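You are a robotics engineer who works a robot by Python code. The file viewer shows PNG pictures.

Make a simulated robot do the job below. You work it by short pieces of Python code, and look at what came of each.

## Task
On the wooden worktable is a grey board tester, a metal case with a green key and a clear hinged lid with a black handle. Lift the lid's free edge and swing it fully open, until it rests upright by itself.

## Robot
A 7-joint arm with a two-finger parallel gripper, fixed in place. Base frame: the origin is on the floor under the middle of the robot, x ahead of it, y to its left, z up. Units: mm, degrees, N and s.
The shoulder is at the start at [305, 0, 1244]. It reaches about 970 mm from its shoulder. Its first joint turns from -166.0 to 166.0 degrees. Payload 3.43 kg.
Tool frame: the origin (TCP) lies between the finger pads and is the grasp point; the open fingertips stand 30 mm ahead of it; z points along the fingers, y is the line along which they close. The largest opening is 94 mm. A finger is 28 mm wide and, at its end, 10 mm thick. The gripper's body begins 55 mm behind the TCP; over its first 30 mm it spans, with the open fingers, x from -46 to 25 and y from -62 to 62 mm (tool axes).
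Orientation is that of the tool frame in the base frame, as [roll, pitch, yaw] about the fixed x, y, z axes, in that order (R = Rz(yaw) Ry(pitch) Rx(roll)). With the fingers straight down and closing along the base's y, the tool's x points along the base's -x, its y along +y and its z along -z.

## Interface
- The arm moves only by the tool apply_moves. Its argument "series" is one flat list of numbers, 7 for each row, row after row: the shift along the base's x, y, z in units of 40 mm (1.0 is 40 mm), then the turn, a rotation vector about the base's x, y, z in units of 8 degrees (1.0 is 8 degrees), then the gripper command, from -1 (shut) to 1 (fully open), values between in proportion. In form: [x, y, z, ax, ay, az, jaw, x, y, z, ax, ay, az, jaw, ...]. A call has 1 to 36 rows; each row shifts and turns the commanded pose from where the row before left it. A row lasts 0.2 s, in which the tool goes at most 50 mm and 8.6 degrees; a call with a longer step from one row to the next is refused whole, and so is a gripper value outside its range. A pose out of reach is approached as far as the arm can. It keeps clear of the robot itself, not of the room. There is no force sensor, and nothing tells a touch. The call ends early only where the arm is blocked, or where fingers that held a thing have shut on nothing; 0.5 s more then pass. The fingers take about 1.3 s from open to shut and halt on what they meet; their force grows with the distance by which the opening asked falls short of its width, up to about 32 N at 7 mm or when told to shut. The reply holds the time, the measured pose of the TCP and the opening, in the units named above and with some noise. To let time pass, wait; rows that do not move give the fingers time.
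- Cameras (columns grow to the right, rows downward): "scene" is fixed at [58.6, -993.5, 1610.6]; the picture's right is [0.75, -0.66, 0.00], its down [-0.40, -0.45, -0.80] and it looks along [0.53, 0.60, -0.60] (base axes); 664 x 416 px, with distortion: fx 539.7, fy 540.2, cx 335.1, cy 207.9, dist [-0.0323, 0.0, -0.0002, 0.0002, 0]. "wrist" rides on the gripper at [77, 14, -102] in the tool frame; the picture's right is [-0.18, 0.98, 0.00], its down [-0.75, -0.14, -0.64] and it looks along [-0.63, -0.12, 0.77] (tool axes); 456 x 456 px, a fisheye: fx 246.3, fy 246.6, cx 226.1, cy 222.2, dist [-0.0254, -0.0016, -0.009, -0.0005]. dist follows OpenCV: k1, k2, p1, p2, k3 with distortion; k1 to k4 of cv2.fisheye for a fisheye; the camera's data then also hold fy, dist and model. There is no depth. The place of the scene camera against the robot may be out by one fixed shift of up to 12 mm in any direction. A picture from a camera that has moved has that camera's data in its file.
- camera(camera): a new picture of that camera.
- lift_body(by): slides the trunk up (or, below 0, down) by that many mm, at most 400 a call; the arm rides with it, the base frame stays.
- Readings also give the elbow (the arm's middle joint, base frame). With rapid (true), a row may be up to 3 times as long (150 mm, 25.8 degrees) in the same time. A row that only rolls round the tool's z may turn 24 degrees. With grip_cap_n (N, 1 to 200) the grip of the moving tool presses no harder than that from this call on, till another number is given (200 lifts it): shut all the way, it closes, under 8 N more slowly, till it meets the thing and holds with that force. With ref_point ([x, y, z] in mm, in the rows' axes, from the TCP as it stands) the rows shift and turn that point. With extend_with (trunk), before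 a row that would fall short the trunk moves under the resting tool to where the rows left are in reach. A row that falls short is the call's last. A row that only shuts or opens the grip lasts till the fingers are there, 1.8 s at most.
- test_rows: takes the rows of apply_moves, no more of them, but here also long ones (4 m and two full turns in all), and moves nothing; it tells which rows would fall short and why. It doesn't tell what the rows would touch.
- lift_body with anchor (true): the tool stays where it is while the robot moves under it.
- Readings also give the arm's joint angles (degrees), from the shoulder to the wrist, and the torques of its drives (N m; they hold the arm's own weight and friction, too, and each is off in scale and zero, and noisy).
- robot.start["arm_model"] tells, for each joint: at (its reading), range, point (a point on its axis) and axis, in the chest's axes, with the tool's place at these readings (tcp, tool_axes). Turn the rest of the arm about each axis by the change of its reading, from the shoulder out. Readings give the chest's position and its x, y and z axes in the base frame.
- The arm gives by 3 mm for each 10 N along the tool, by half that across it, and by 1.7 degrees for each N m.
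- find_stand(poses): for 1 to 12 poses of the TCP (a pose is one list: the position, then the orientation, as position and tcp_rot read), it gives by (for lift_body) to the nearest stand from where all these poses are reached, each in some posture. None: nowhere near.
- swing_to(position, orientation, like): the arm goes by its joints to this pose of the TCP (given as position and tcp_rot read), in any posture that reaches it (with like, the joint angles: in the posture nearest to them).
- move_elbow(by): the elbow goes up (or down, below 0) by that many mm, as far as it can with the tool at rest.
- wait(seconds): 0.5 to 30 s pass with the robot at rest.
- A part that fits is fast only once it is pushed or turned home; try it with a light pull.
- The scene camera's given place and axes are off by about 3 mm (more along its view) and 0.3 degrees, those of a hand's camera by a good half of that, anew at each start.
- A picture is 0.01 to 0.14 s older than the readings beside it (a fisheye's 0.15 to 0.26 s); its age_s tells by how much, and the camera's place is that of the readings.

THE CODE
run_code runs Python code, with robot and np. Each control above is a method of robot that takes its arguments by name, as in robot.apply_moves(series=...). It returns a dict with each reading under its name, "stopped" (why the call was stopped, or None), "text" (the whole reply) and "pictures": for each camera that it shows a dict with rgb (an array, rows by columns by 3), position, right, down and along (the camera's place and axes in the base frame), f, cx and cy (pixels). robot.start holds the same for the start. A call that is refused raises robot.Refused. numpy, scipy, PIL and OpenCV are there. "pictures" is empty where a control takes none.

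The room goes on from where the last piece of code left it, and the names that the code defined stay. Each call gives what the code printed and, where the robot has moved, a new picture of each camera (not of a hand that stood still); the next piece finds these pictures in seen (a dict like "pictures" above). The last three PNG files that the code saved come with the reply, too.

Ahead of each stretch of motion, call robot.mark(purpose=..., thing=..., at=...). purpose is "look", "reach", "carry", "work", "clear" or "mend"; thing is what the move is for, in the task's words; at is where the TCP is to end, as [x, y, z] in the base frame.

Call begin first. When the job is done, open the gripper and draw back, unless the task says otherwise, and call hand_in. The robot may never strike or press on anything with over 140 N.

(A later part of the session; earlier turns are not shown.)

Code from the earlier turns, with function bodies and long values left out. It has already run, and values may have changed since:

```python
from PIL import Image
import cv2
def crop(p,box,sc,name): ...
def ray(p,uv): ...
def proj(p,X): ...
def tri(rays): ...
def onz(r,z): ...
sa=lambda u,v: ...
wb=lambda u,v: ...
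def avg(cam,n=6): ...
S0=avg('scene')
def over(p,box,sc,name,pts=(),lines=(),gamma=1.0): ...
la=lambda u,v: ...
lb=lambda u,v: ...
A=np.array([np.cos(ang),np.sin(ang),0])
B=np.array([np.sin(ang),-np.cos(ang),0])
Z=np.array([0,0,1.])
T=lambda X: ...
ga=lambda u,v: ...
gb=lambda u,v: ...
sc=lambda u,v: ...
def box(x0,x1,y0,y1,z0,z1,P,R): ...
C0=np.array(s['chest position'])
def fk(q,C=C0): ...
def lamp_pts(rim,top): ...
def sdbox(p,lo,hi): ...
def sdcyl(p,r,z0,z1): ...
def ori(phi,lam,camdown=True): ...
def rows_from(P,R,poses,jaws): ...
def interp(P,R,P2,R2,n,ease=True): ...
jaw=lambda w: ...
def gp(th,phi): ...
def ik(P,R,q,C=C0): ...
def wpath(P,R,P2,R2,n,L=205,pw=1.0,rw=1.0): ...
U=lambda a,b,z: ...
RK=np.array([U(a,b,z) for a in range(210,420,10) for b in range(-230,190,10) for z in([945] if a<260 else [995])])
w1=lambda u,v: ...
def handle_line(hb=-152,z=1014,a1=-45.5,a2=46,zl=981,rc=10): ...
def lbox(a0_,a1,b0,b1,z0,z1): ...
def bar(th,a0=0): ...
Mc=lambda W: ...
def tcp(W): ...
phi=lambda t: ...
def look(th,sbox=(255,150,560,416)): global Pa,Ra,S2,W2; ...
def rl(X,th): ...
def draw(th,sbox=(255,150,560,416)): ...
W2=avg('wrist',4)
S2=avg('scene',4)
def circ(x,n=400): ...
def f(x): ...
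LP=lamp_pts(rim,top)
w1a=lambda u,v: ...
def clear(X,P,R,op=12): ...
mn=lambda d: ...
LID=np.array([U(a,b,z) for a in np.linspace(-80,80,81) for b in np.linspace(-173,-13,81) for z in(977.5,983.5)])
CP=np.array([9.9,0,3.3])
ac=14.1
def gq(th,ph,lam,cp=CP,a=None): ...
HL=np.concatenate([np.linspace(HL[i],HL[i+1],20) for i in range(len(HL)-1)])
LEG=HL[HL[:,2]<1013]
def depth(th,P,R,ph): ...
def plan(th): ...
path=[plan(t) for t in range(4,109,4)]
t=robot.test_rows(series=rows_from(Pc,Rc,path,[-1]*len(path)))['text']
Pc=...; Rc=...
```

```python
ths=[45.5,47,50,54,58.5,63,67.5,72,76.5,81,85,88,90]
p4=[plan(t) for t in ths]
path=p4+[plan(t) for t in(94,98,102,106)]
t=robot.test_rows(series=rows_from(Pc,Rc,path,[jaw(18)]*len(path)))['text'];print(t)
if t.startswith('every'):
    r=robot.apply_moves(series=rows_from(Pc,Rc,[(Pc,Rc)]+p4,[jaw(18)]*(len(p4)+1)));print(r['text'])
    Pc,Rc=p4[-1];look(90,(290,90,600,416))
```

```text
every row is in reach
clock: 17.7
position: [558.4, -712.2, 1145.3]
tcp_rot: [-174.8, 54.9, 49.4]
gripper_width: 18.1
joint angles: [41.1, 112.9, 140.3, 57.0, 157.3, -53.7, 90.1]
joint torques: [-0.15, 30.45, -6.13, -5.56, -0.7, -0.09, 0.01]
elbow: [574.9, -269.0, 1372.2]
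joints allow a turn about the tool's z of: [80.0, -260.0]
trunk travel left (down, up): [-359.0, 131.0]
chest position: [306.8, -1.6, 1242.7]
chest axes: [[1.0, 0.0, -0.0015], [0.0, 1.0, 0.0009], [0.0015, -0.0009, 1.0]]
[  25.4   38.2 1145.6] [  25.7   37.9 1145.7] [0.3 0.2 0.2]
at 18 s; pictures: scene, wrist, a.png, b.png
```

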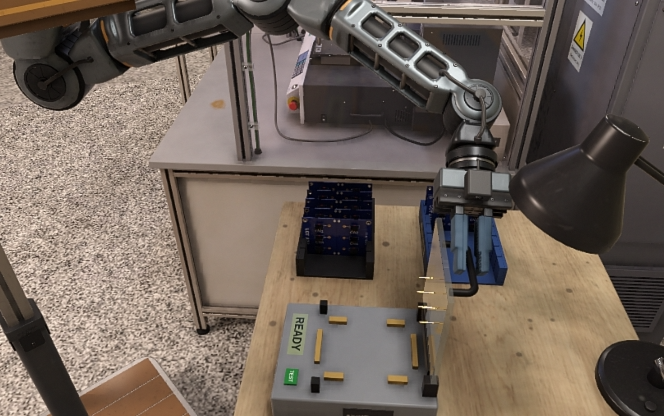

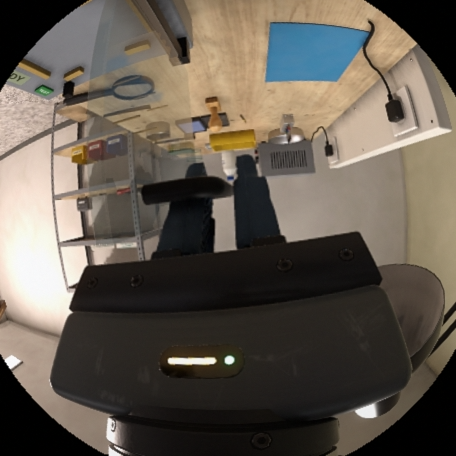

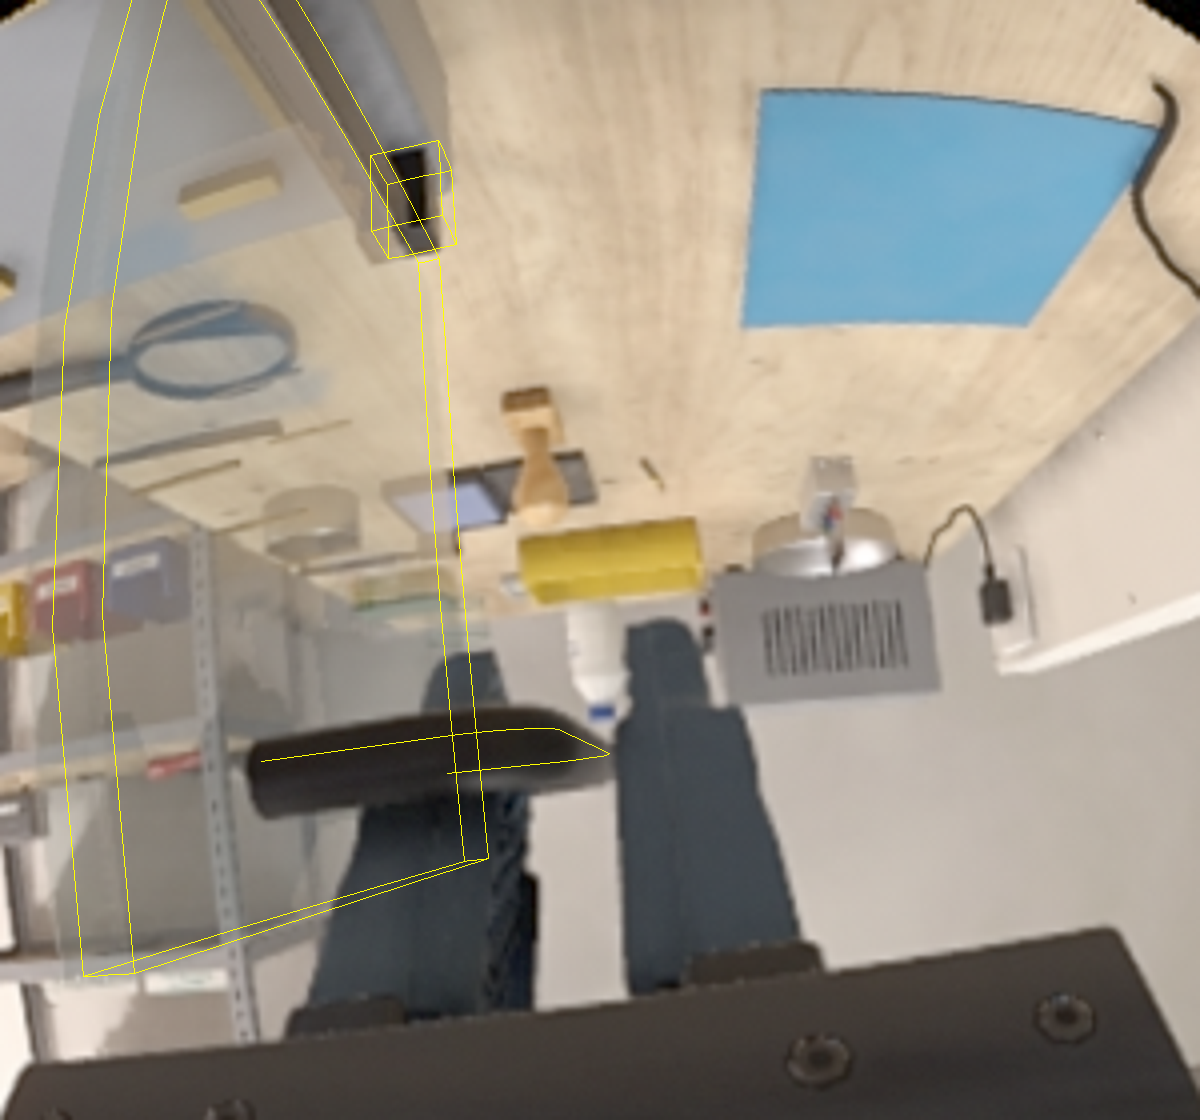

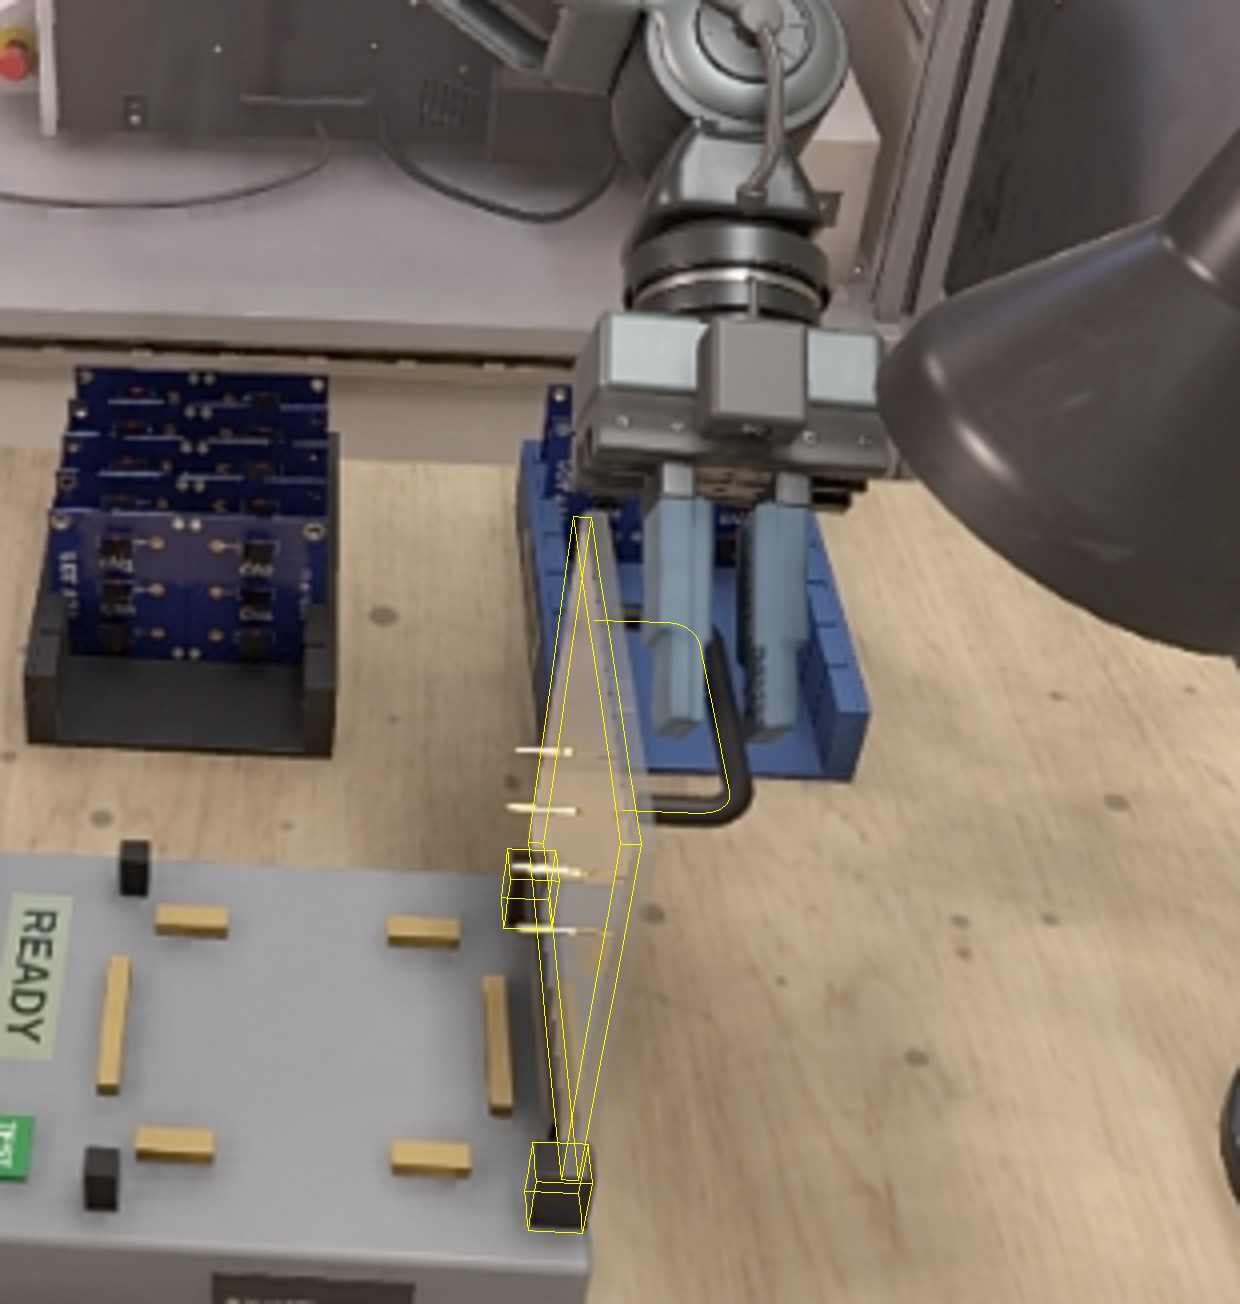

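```python
W90,S90=W2,S2
def plan2(th):
    ph=np.interp(th,[0,100,110],[20,-6,-8])
    w=np.clip((th-90)/10,0,1)
    return gq(th,ph,55,np.array([24+1.5*w,0,-8]),46)
p5=[plan2(t) for t in(91.5,93.5,95.2,96)]
r=robot.apply_moves(series=rows_from(Pc,Rc,p5,[jaw(18)]*len(p5)));print(r['text'])
Pc,Rc=p5[-1];look(96,(380,130,600,416))
def pair(ps,box,sc,name,g=.55):
    ims=[Image.fromarray((255*(np.asarray(p['rgb'])/255.)**g).astype(np.uint8)).crop(box) for p in ps]
    ims=[np.array(i.resize((i.width*sc,i.height*sc),Image.BICUBIC)) for i in ims]
    Image.fromarray(np.concatenate(ims,0)).save(name)
pair([W90,W2],(130,145,290,225),7,'c.png')
```

```text
clock: 19.0
position: [570.7, -724.6, 1140.3]
tcp_rot: [-171.4, 54.8, 52.0]
gripper_width: 18.7
joint angles: [43.5, 109.5, 141.5, 48.6, 158.0, -59.1, 87.3]
joint torques: [-1.66, 30.79, -5.61, -4.96, -0.64, 0.14, 0.16]
elbow: [571.6, -284.4, 1350.0]
joints allow a turn about the tool's z of: [80.0, -260.0]
trunk travel left (down, up): [-359.0, 131.0]
chest position: [306.8, -1.6, 1242.7]
chest axes: [[1.0, 0.0, -0.0015], [0.0, 1.0, 0.0009], [0.0015, -0.0009, 1.0]]
[  24.6   54.5 1139.9] [  25.2   54.  1141.5] [0.2 0.  0.3]
at 19 s; pictures: scene, wrist, a.png, b.png, c.png
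```

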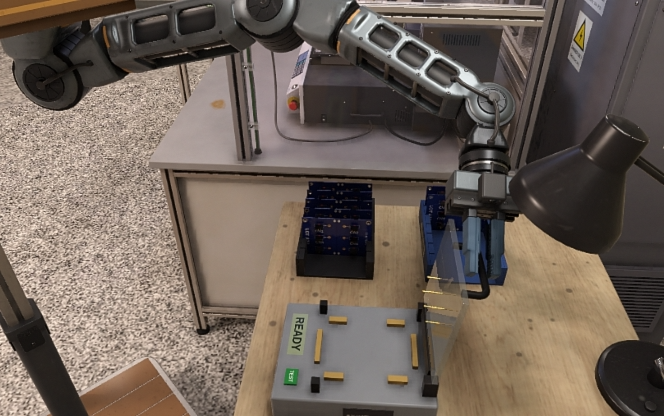

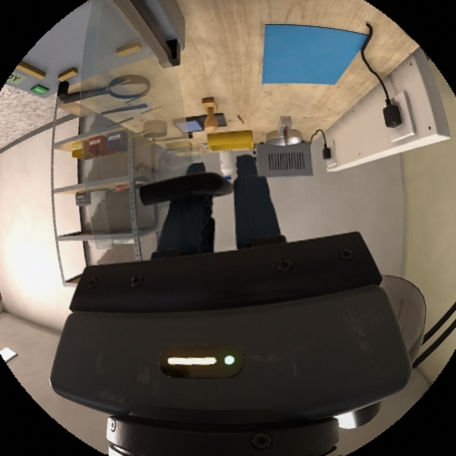

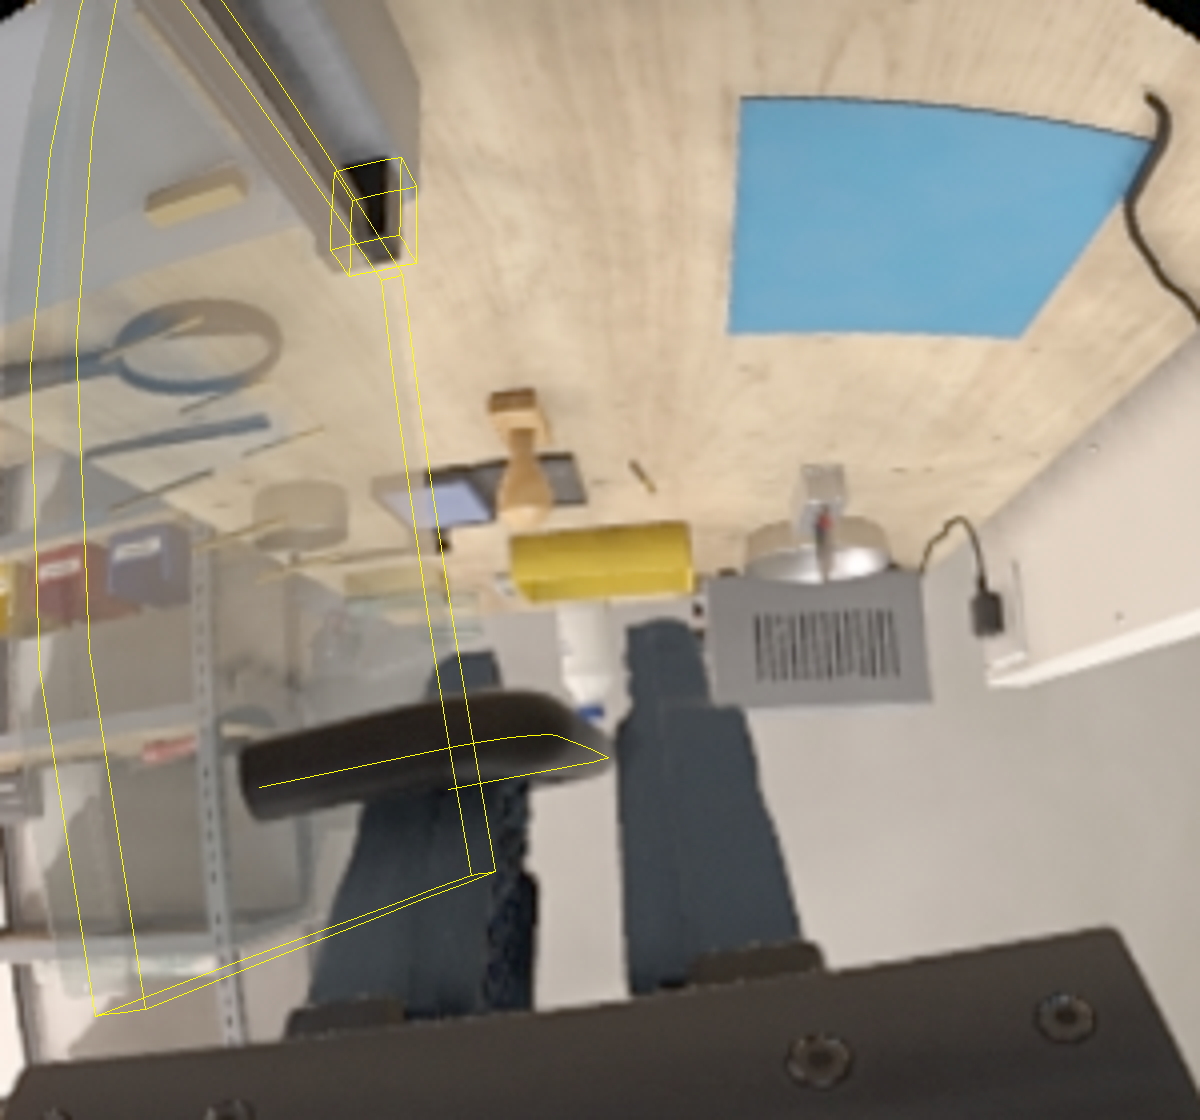

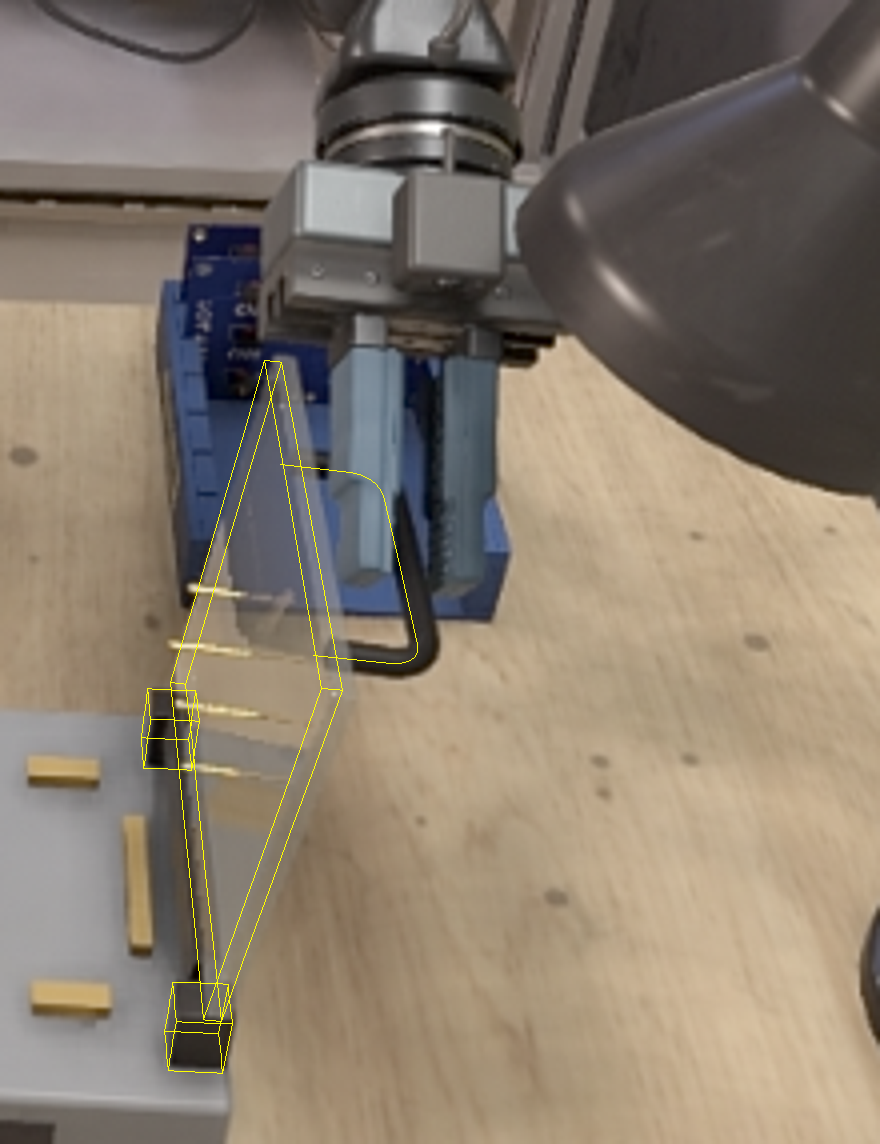

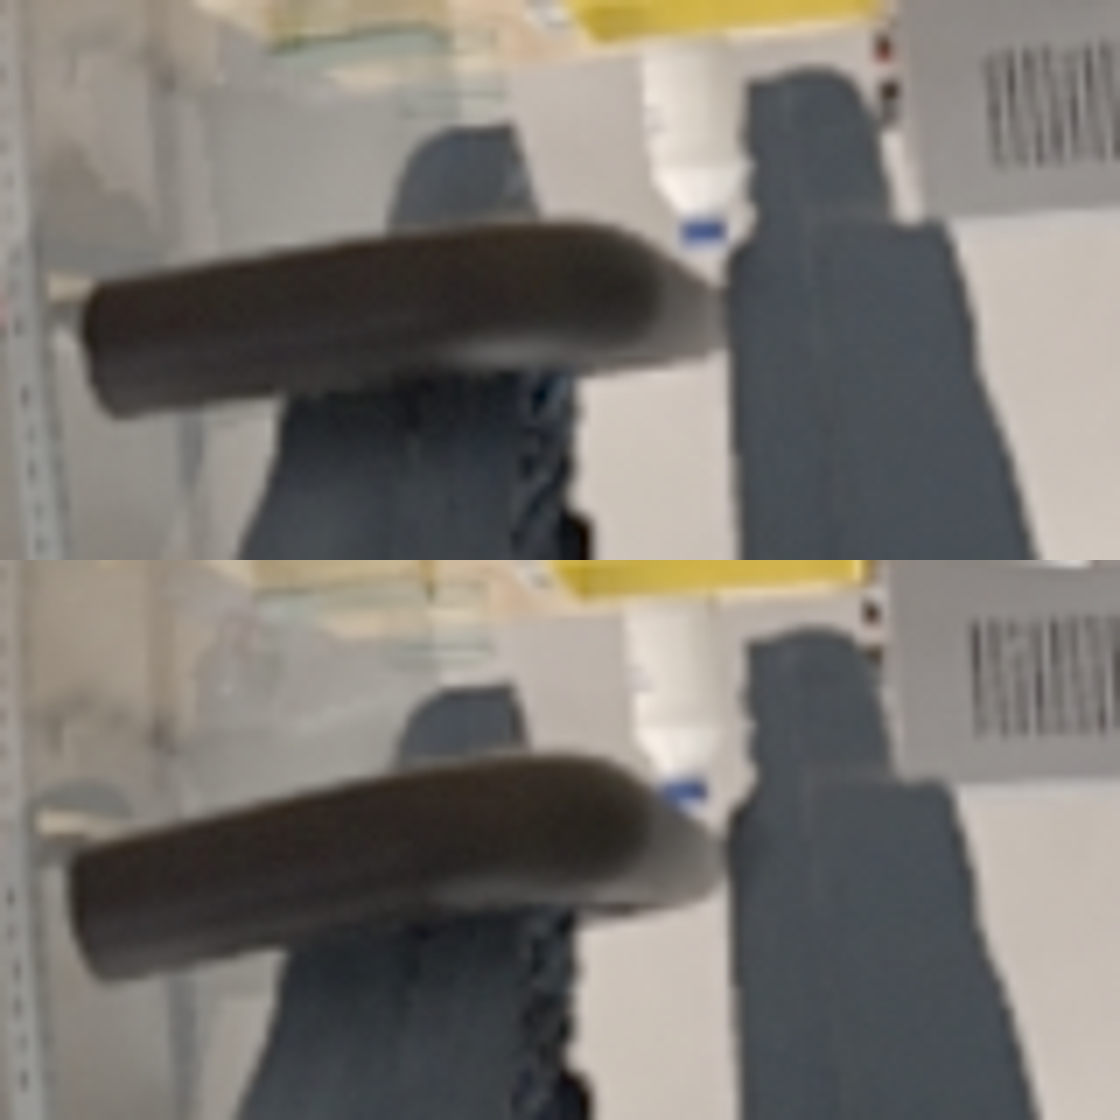

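```python
def plan2(th):
    ph=np.interp(th,[0,100,110],[20,-6,-8])
    return gq(th,ph,55,np.array([np.interp(th,[96,106],[24.9,25]),0,np.interp(th,[96,110],[-8,-7])]),46)
path=[plan2(t) for t in np.arange(98,115,2)]
print(robot.test_rows(series=rows_from(Pc,Rc,path,[jaw(18)]*len(path)))['text'])
W96,S96=W2,S2
thc=96;tq0=np.array(r['joint torques'])
for th in(98.5,101,103.5,106):
    p=[plan2((th+thc)/2),plan2(th)]
    r=robot.apply_moves(series=rows_from(Pc,Rc,p,[jaw(18)]*2));Pc,Rc=p[-1];thc=th
    dq=np.array(r['joint torques'])-tq0
    print(th,r['stopped'],(T(np.array(r['position']))-T(Pc)).round(1),r['gripper_width'],dq.round(2),r['joint angles'])
    if r['stopped'] or np.hypot(dq[4],dq[5])>0.8 or r['gripper_width']>20: break
look(thc,(380,130,600,416))
pair([W96,W2],(130,145,290,225),7,'c.png')
```

```text
would fall short: row 8, 9 (row 8: joint 3 at its end (1 is at the shoulder); short by 6.0 mm and 0.0 degrees; no clear posture reaches the last pose from here; it does with the tool turned by [-10.0, -15.0, 24.0] degrees about the base axes; with extend_with the robot looks for a place from which the rows are in reach)
98.5 None [-0.3  0.6 -0.9] 18.3 [ 1.69  0.52  0.26 -0.87 -0.03 -0.17 -0.05] [44.6, 107.8, 142.0, 44.6, 158.4, -61.4, 86.2]
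101 None [-1.7 -0.7 -0.5] 18.6 [ 0.68  0.56  0.99 -1.72 -0.12  0.   -0.15] [45.7, 106.1, 142.3, 40.6, 158.7, -63.7, 85.2]
103.5 None [-0.7  0.8 -1.4] 18.5 [ 1.23  1.1   1.36 -0.84 -0.1  -0.33 -0.14] [47.0, 104.0, 142.8, 35.7, 159.0, -66.5, 84.0]
106 None [-0.4 -0.7  0. ] 19.2 [-1.1  -0.18  3.07 -2.02  0.39  0.77 -0.03] [48.3, 102.4, 143.3, 31.3, 159.5, -69.0, 82.9]
[  25.6   77.9 1130.7] [  25.7   79.3 1130.1] [0.1 0.3 0.5]
at 22 s; pictures: scene, wrist, a.png, b.png, c.png
```

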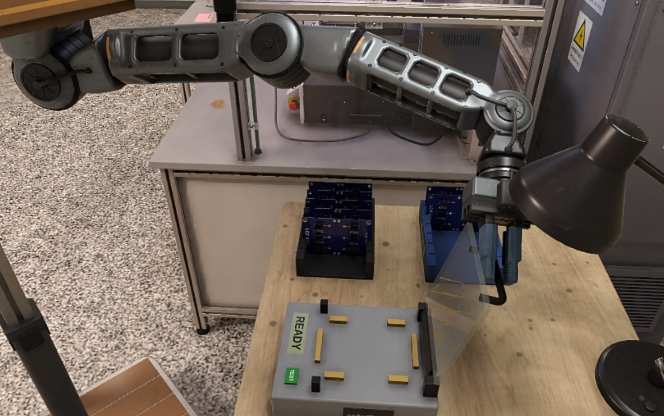

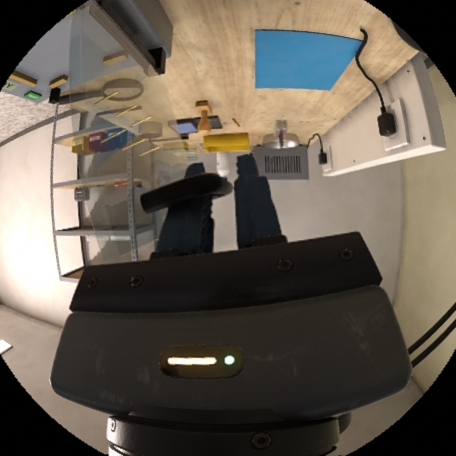

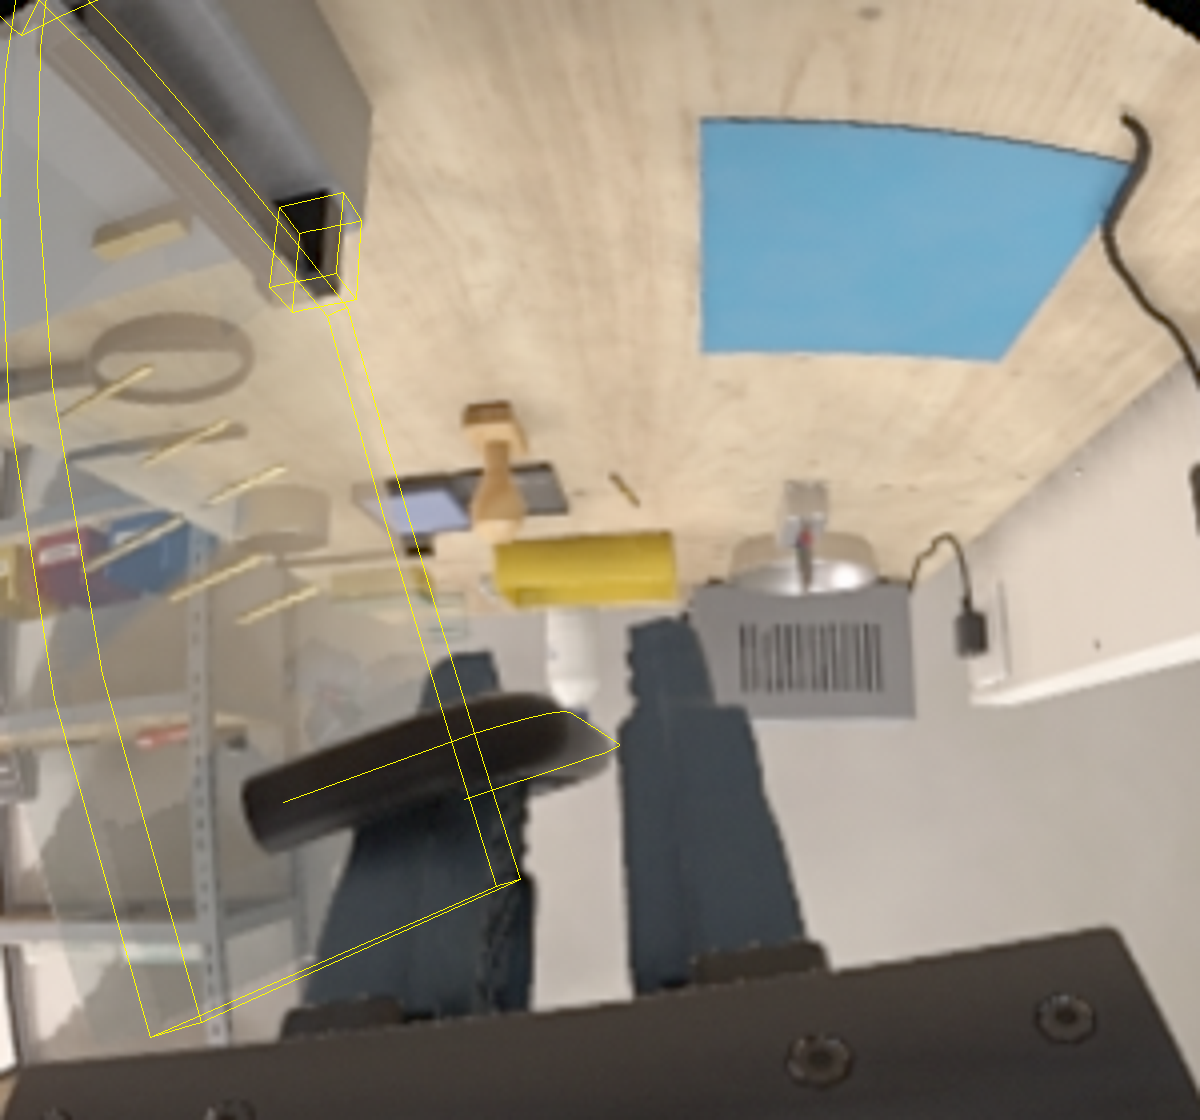

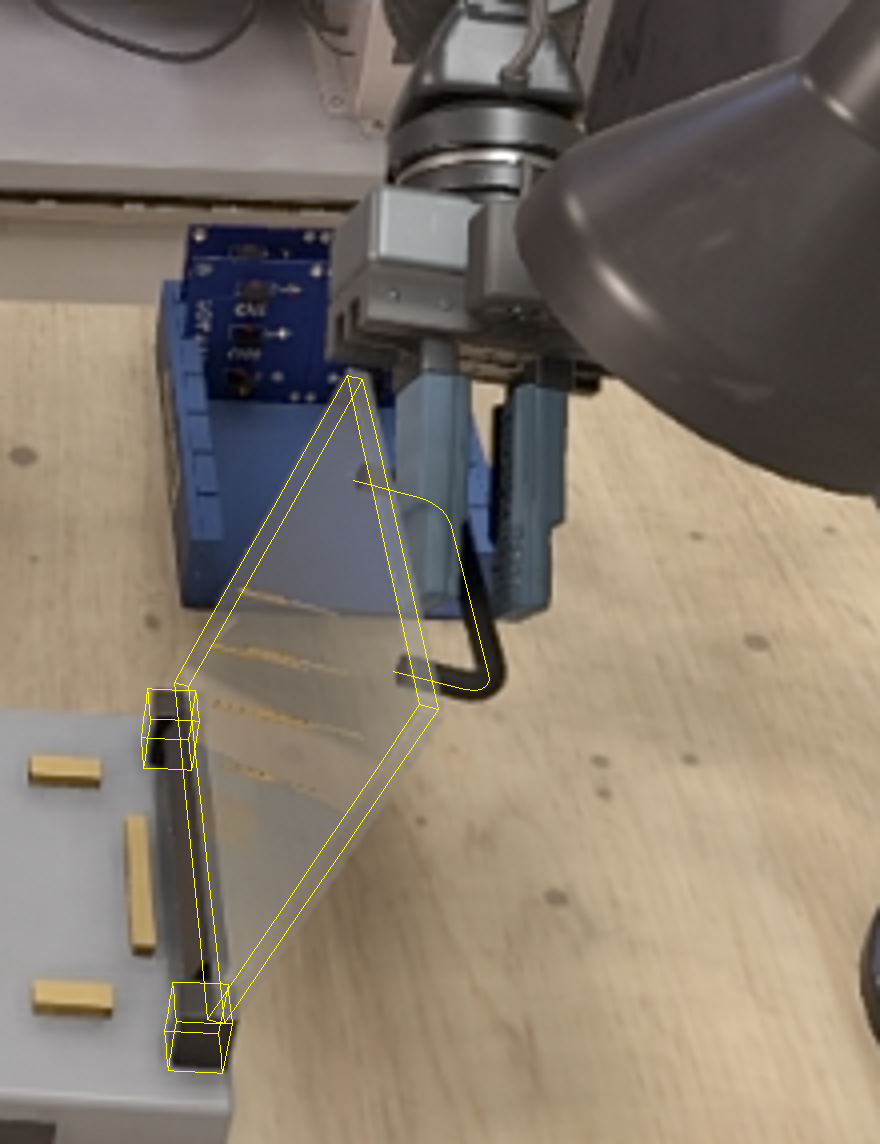

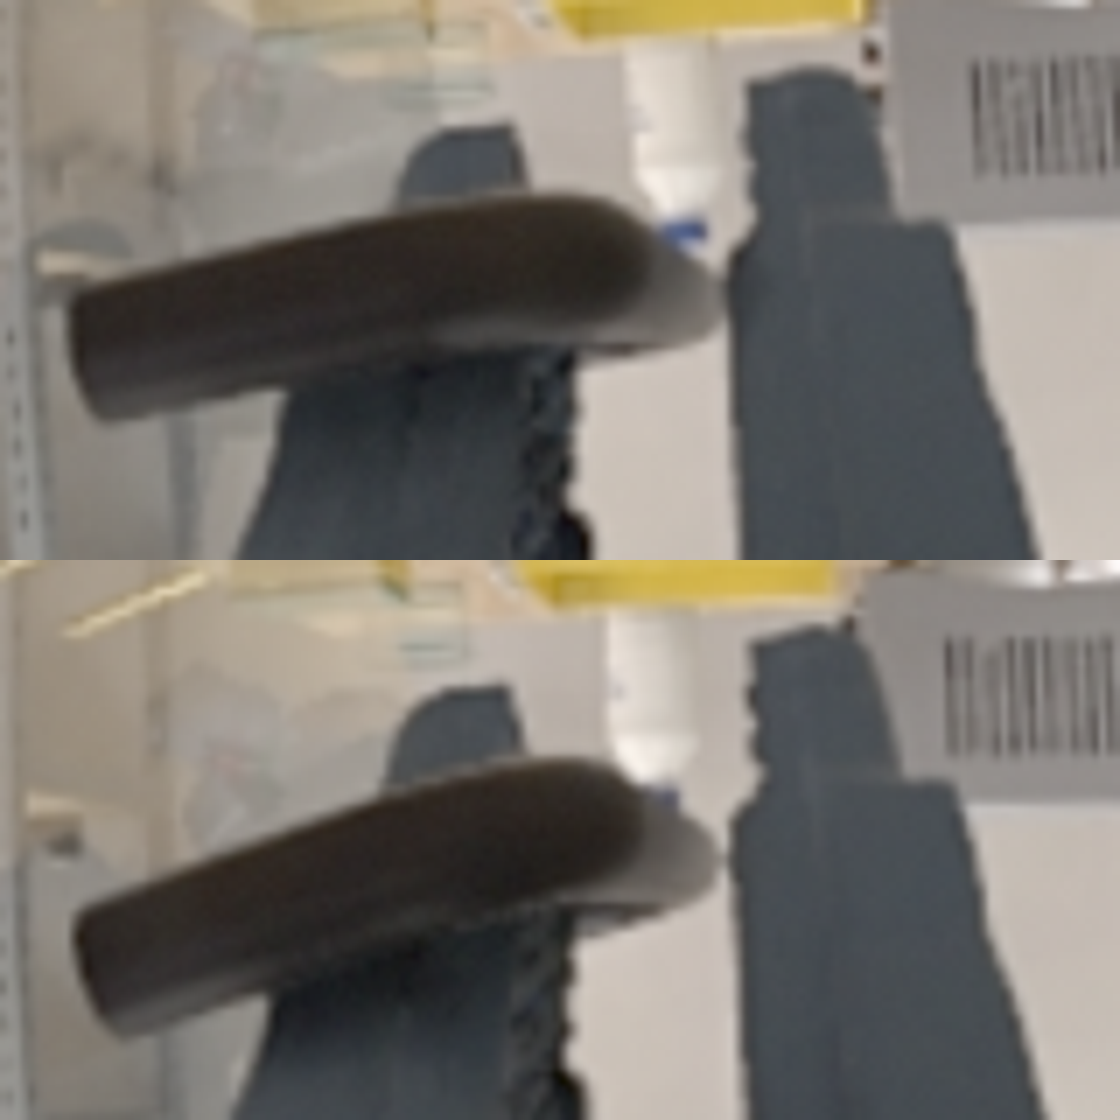

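```python
W106,S106=W2,S2
def shift(Sa,Sb,box):
    g=lambda S:cv2.cvtColor(np.asarray(S['rgb']).astype(np.float32),cv2.COLOR_RGB2GRAY)[box[1]:box[3],box[0]:box[2]].copy()
    M=np.eye(2,3,dtype=np.float32);cc,M=cv2.findTransformECC(g(Sa),g(Sb),M,cv2.MOTION_TRANSLATION);return M[:,2].round(2)
BX={'ready':(282,308,312,360),'key':(278,362,304,392),'hinge near':(418,384,446,412),'lamp':(590,108,655,160),'lamp base':(590,335,660,410),'black rack':(292,250,380,284),'blue rack':(418,190,440,250)}
for k,bx in BX.items(): print(k,shift(S0,S96,bx),shift(S0,S106,bx))
# way out: unload 3 mm toward the front, then back along the fingers and sideways past the lamp
def out_path():
    o=[]
    for a,b,z in[(1,-2.5,1.2),(6,-3,5),(16,-2.5,12),(31,-1.5,21),(50,-1,30),(72,-6,38),(92,-20,46),(107,-42,53),(116,-68,59),(120,-90,63),(121,-100,65)]:
        o.append((Pc+a*A+b*B+z*Z,Rc))
    return o
po=out_path();ws=[18,18,18,18,18,30,60,94,94,94,94]
for (P,R),w in zip(po,ws):
    print(T(P),'lid',mn(clear(rl(LID,104.5),P,R,w-3)),'handle',mn(clear(rl(HL,104.8),P,R,w-3)),'lamp',mn(clear(LP,P,R,w)),'rack',mn(clear(RK,P,R,w)))
print(robot.test_rows(series=rows_from(Pc,Rc,po,[jaw(w) for w in ws]))['text'])
```

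```text
ready [0.06 0.05] [ 0.51 -0.8 ]
key [-0.05  0.02] [ 0.37 -0.83]
hinge near [0.24 0.06] [0.78 0.2 ]
lamp [0.   0.01] [-0.02  0.01]
lamp base [ 0. -0.] [ 0.   -0.03]
black rack [ 0.32 -0.16] [ 0.3  -0.13]
blue rack [ 0.32 -0.08] [ 0.28 -0.11]
[  26.7   76.8 1131.3] lid ('body', 5) handle ('fing', 6) lamp ('bul', 16) rack ('cam', 130)
[  31.7   76.3 1135.1] lid ('fing', 8) handle ('fing', 7) lamp ('bul', 16) rack ('cam', 130)
[  41.7   76.8 1142.1] lid ('fing', 8) handle ('fing', 6) lamp ('bul', 17) rack ('cam', 130)
[  56.7   77.8 1151.1] lid ('fing', 7) handle ('fing', 7) lamp ('bul', 18) rack ('cam', 130)
[  75.7   78.3 1160.1] lid ('fing', 7) handle ('fing', 17) lamp ('bul', 33) rack ('cam', 130)
[  97.7   73.3 1168.1] lid ('fing', 0) handle ('fing', 38) lamp ('fing', 54) rack ('cam', 132)
[ 117.7   59.3 1176.1] lid ('fing', 22) handle ('fing', 60) lamp ('fing', 60) rack ('cam', 138)
[ 132.7   37.3 1183.1] lid ('fing', 47) handle ('fing', 75) lamp ('fing', 67) rack ('cam', 145)
[ 141.7   11.3 1189.1] lid ('fing', 43) handle ('fing', 81) lamp ('fing', 80) rack ('cam', 151)
[ 145.7  -10.7 1193.1] lid ('fing', 46) handle ('fing', 85) lamp ('fing', 92) rack ('cam', 155)
[ 146.7  -20.7 1195.1] lid ('fing', 48) handle ('fing', 87) lamp ('fing', 97) rack ('cam', 157)
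would fall short: row 9, 10, 11 (row 9: the arm would meet the robot's body; short by 18.0 mm and 0.0 degrees; another posture of the arm reaches the last pose; with extend_with the robot looks for a place from which the rows are in reach)
at 22 s; pictures: scene, wrist
```

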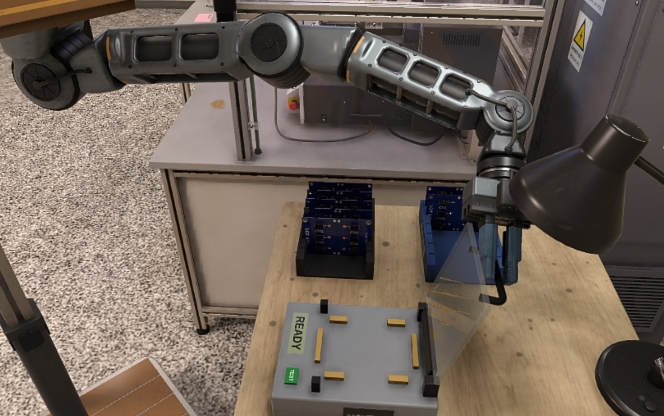

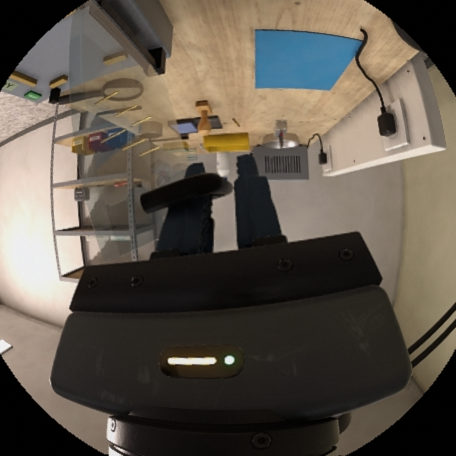

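```python
offs=[(0.5,-3.3,1.8),(5,-4,5),(15,-3.5,12),(30,-2.5,21),(50,-1.5,30),(74,-2,38),(98,-8,43),(120,-18,45),(138,-30,45),(150,-40,45),(155,-45,45)]
po=[(Pc+a*A+b*B+z*Z,Rc) for a,b,z in offs];ws=[18,18,18,18,18,18,40,94,94,94,94]
for (P,R),w in zip(po,ws):
    print(T(P),'lid',mn(clear(rl(LID,104.5),P,R,w-3)),'lamp',mn(clear(LP,P,R,w)),'rack',mn(clear(RK,P,R,w)))
ser=rows_from(Pc,Rc,po,[jaw(w) for w in ws])
t=robot.test_rows(series=ser)['text'];print(t)
if t.startswith('every'):
    robot.mark(purpose="clear",thing="black handle of the tester's lid",at=[float(x) for x in po[-1][0].round()])
    r=robot.apply_moves(series=ser);print(r['text'])
    Pc,Rc=po[-1];look(105,(260,90,620,416))
    for k,bx in BX.items():
        try: print(k,shift(S0,S2,bx))
        except Exception as e: print(k,'n/a')
```

```text
[  26.2   76.  1131.9] lid ('body', 5) lamp ('bul', 16) rack ('cam', 131)
[  30.7   75.3 1135.1] lid ('fing', 7) lamp ('bul', 16) rack ('cam', 131)
[  40.7   75.8 1142.1] lid ('fing', 7) lamp ('bul', 16) rack ('cam', 131)
[  55.7   76.8 1151.1] lid ('fing', 7) lamp ('bul', 18) rack ('cam', 130)
[  75.7   77.8 1160.1] lid ('fing', 7) lamp ('bul', 33) rack ('cam', 130)
[  99.7   77.3 1168.1] lid ('fing', 10) lamp ('bul', 56) rack ('cam', 132)
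[ 123.7   71.3 1173.1] lid ('fing', 22) lamp ('fing', 64) rack ('cam', 135)
[ 145.7   61.3 1175.1] lid ('fing', 49) lamp ('fing', 75) rack ('cam', 137)
[ 163.7   49.3 1175.1] lid ('fing', 68) lamp ('fing', 89) rack ('cam', 137)
[ 175.7   39.3 1175.1] lid ('fing', 75) lamp ('fing', 100) rack ('cam', 137)
[ 180.7   34.3 1175.1] lid ('fing', 77) lamp ('fing', 105) rack ('cam', 137)
every row is in reach
clock: 24.9
position: [665.4, -597.9, 1173.7]
tcp_rot: [-167.8, 54.5, 54.8]
gripper_width: 94.0
joint angles: [27.5, 117.4, 141.2, 61.3, 156.4, -66.2, 93.5]
joint torques: [-0.24, 28.58, -5.28, -5.44, -0.7, -0.36, -0.01]
elbow: [622.0, -194.7, 1400.2]
joints allow a turn about the tool's z of: [80.0, -10.0]
trunk travel left (down, up): [-359.0, 131.0]
chest position: [306.3, -0.7, 1242.4]
chest axes: [[1.0, 0.0001, -0.0016], [-0.0001, 1.0, 0.0007], [0.0016, -0.0007, 1.0]]
[ 180.4   34.5 1174.4] [ 180.7   34.3 1175.1] [0.2 0.2 0.4]
ready [0.13 0.17]
key [0.23 0.13]
hinge near [ 0.49 -0.27]
lamp [-0.02 -0.03]
lamp base [ 0.01 -0.01]
black rack [ 0.27 -0.2 ]
blue rack [0.11 0.31]
at 25 s; pictures: scene, wrist, a.png, b.png
```

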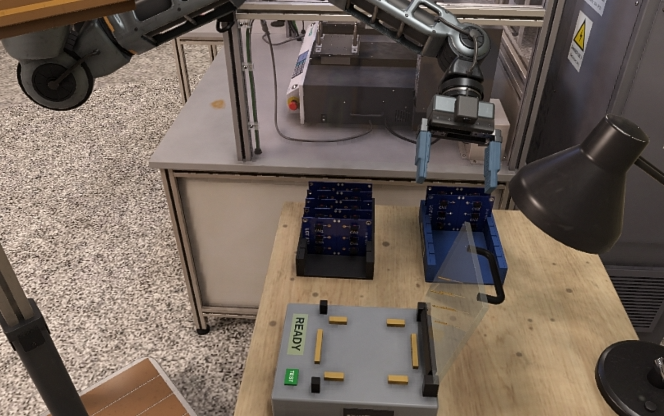

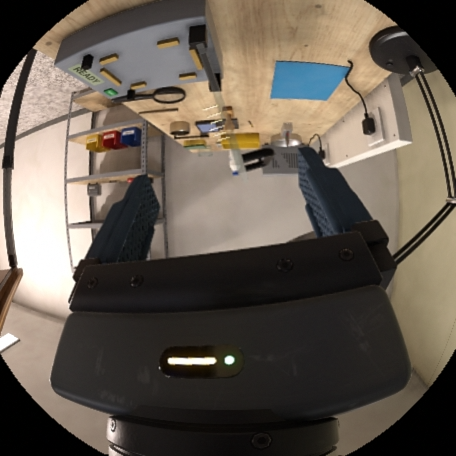

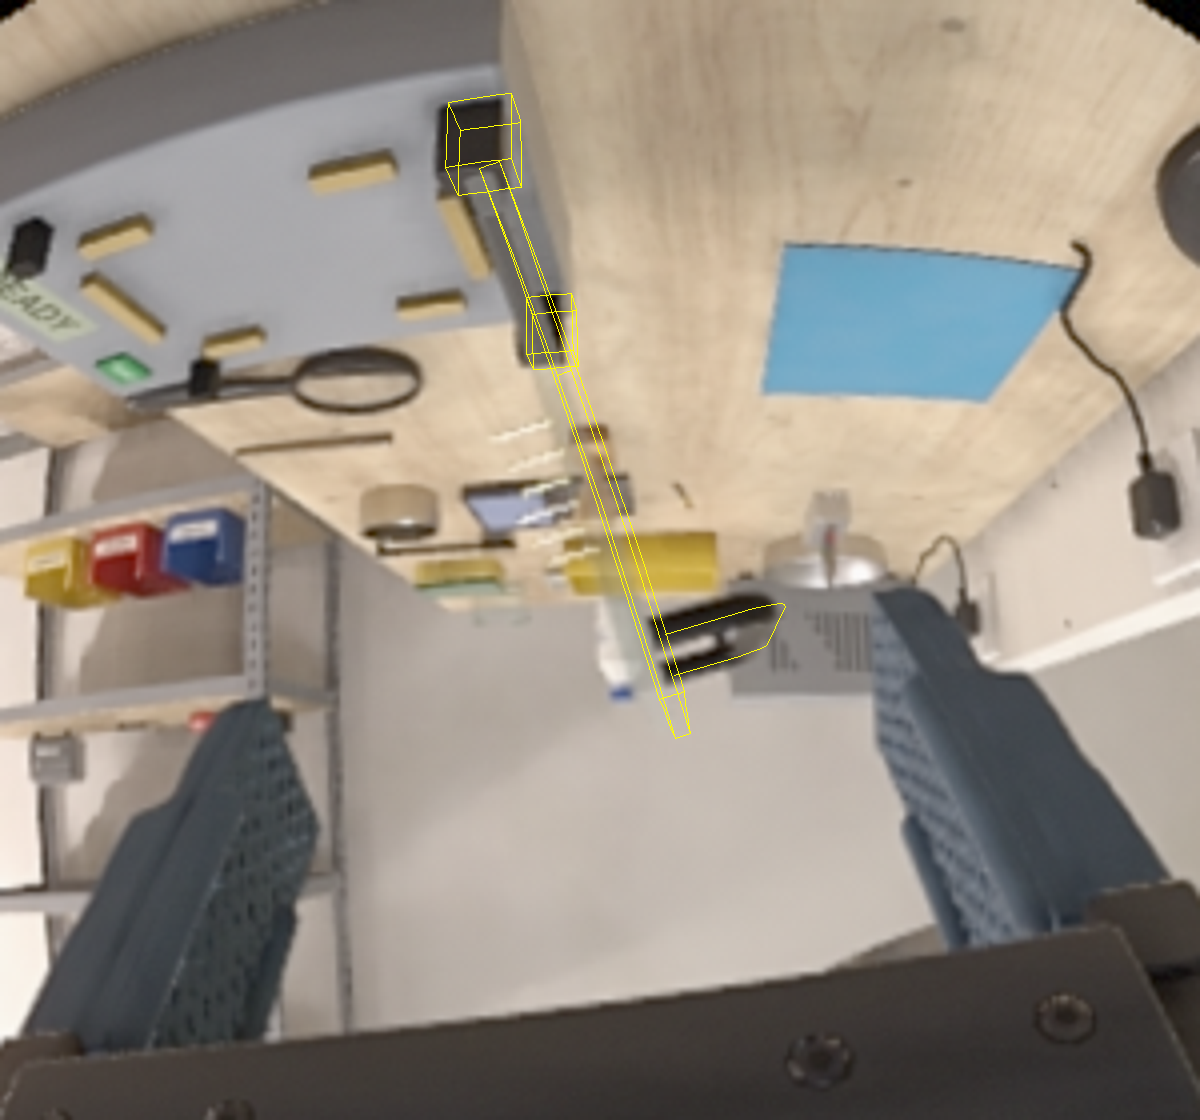

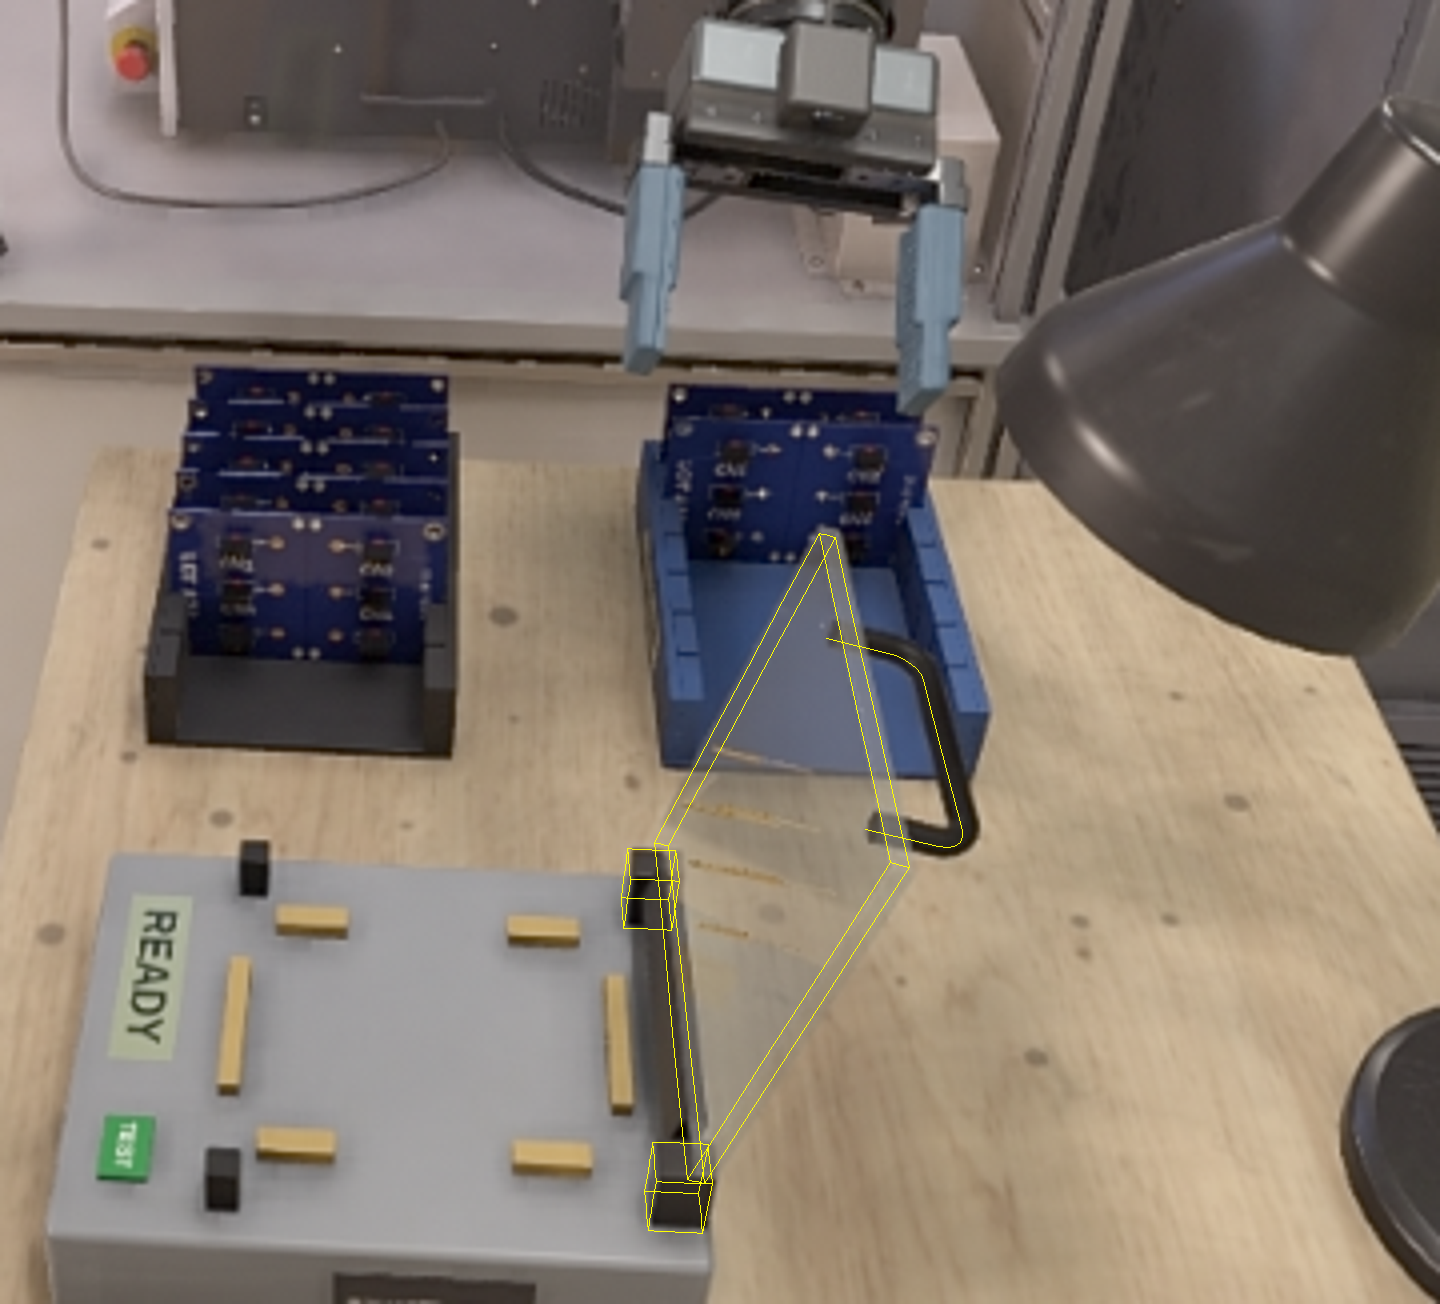

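```python
Sa=S2
robot.wait(seconds=1.5)
Sb=avg('scene',3)
print('drift px',shift(Sa,Sb,(474,284,512,310)),'vs pressed at stop',shift(S106,Sb,(474,289,512,310)))
```

```text
drift px [-0. -0.] vs pressed at stop [-1.85 -0.98]
at 26 s; pictures: scene, wrist
```

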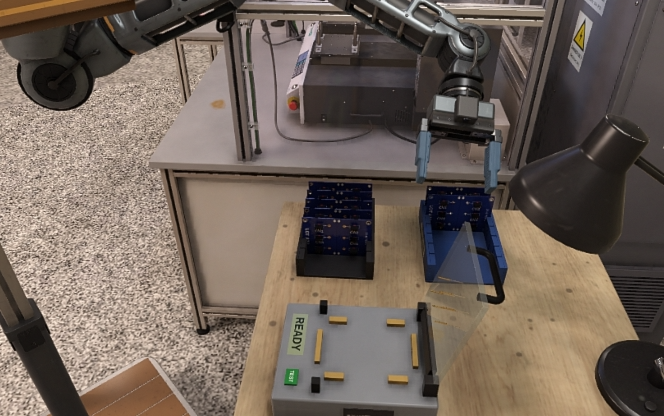

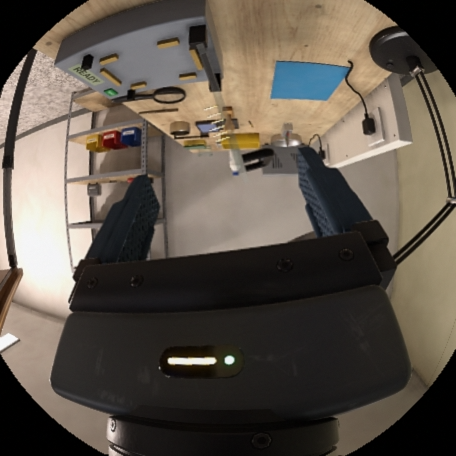

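Request:
hand_in()

```text
Handed in.
```

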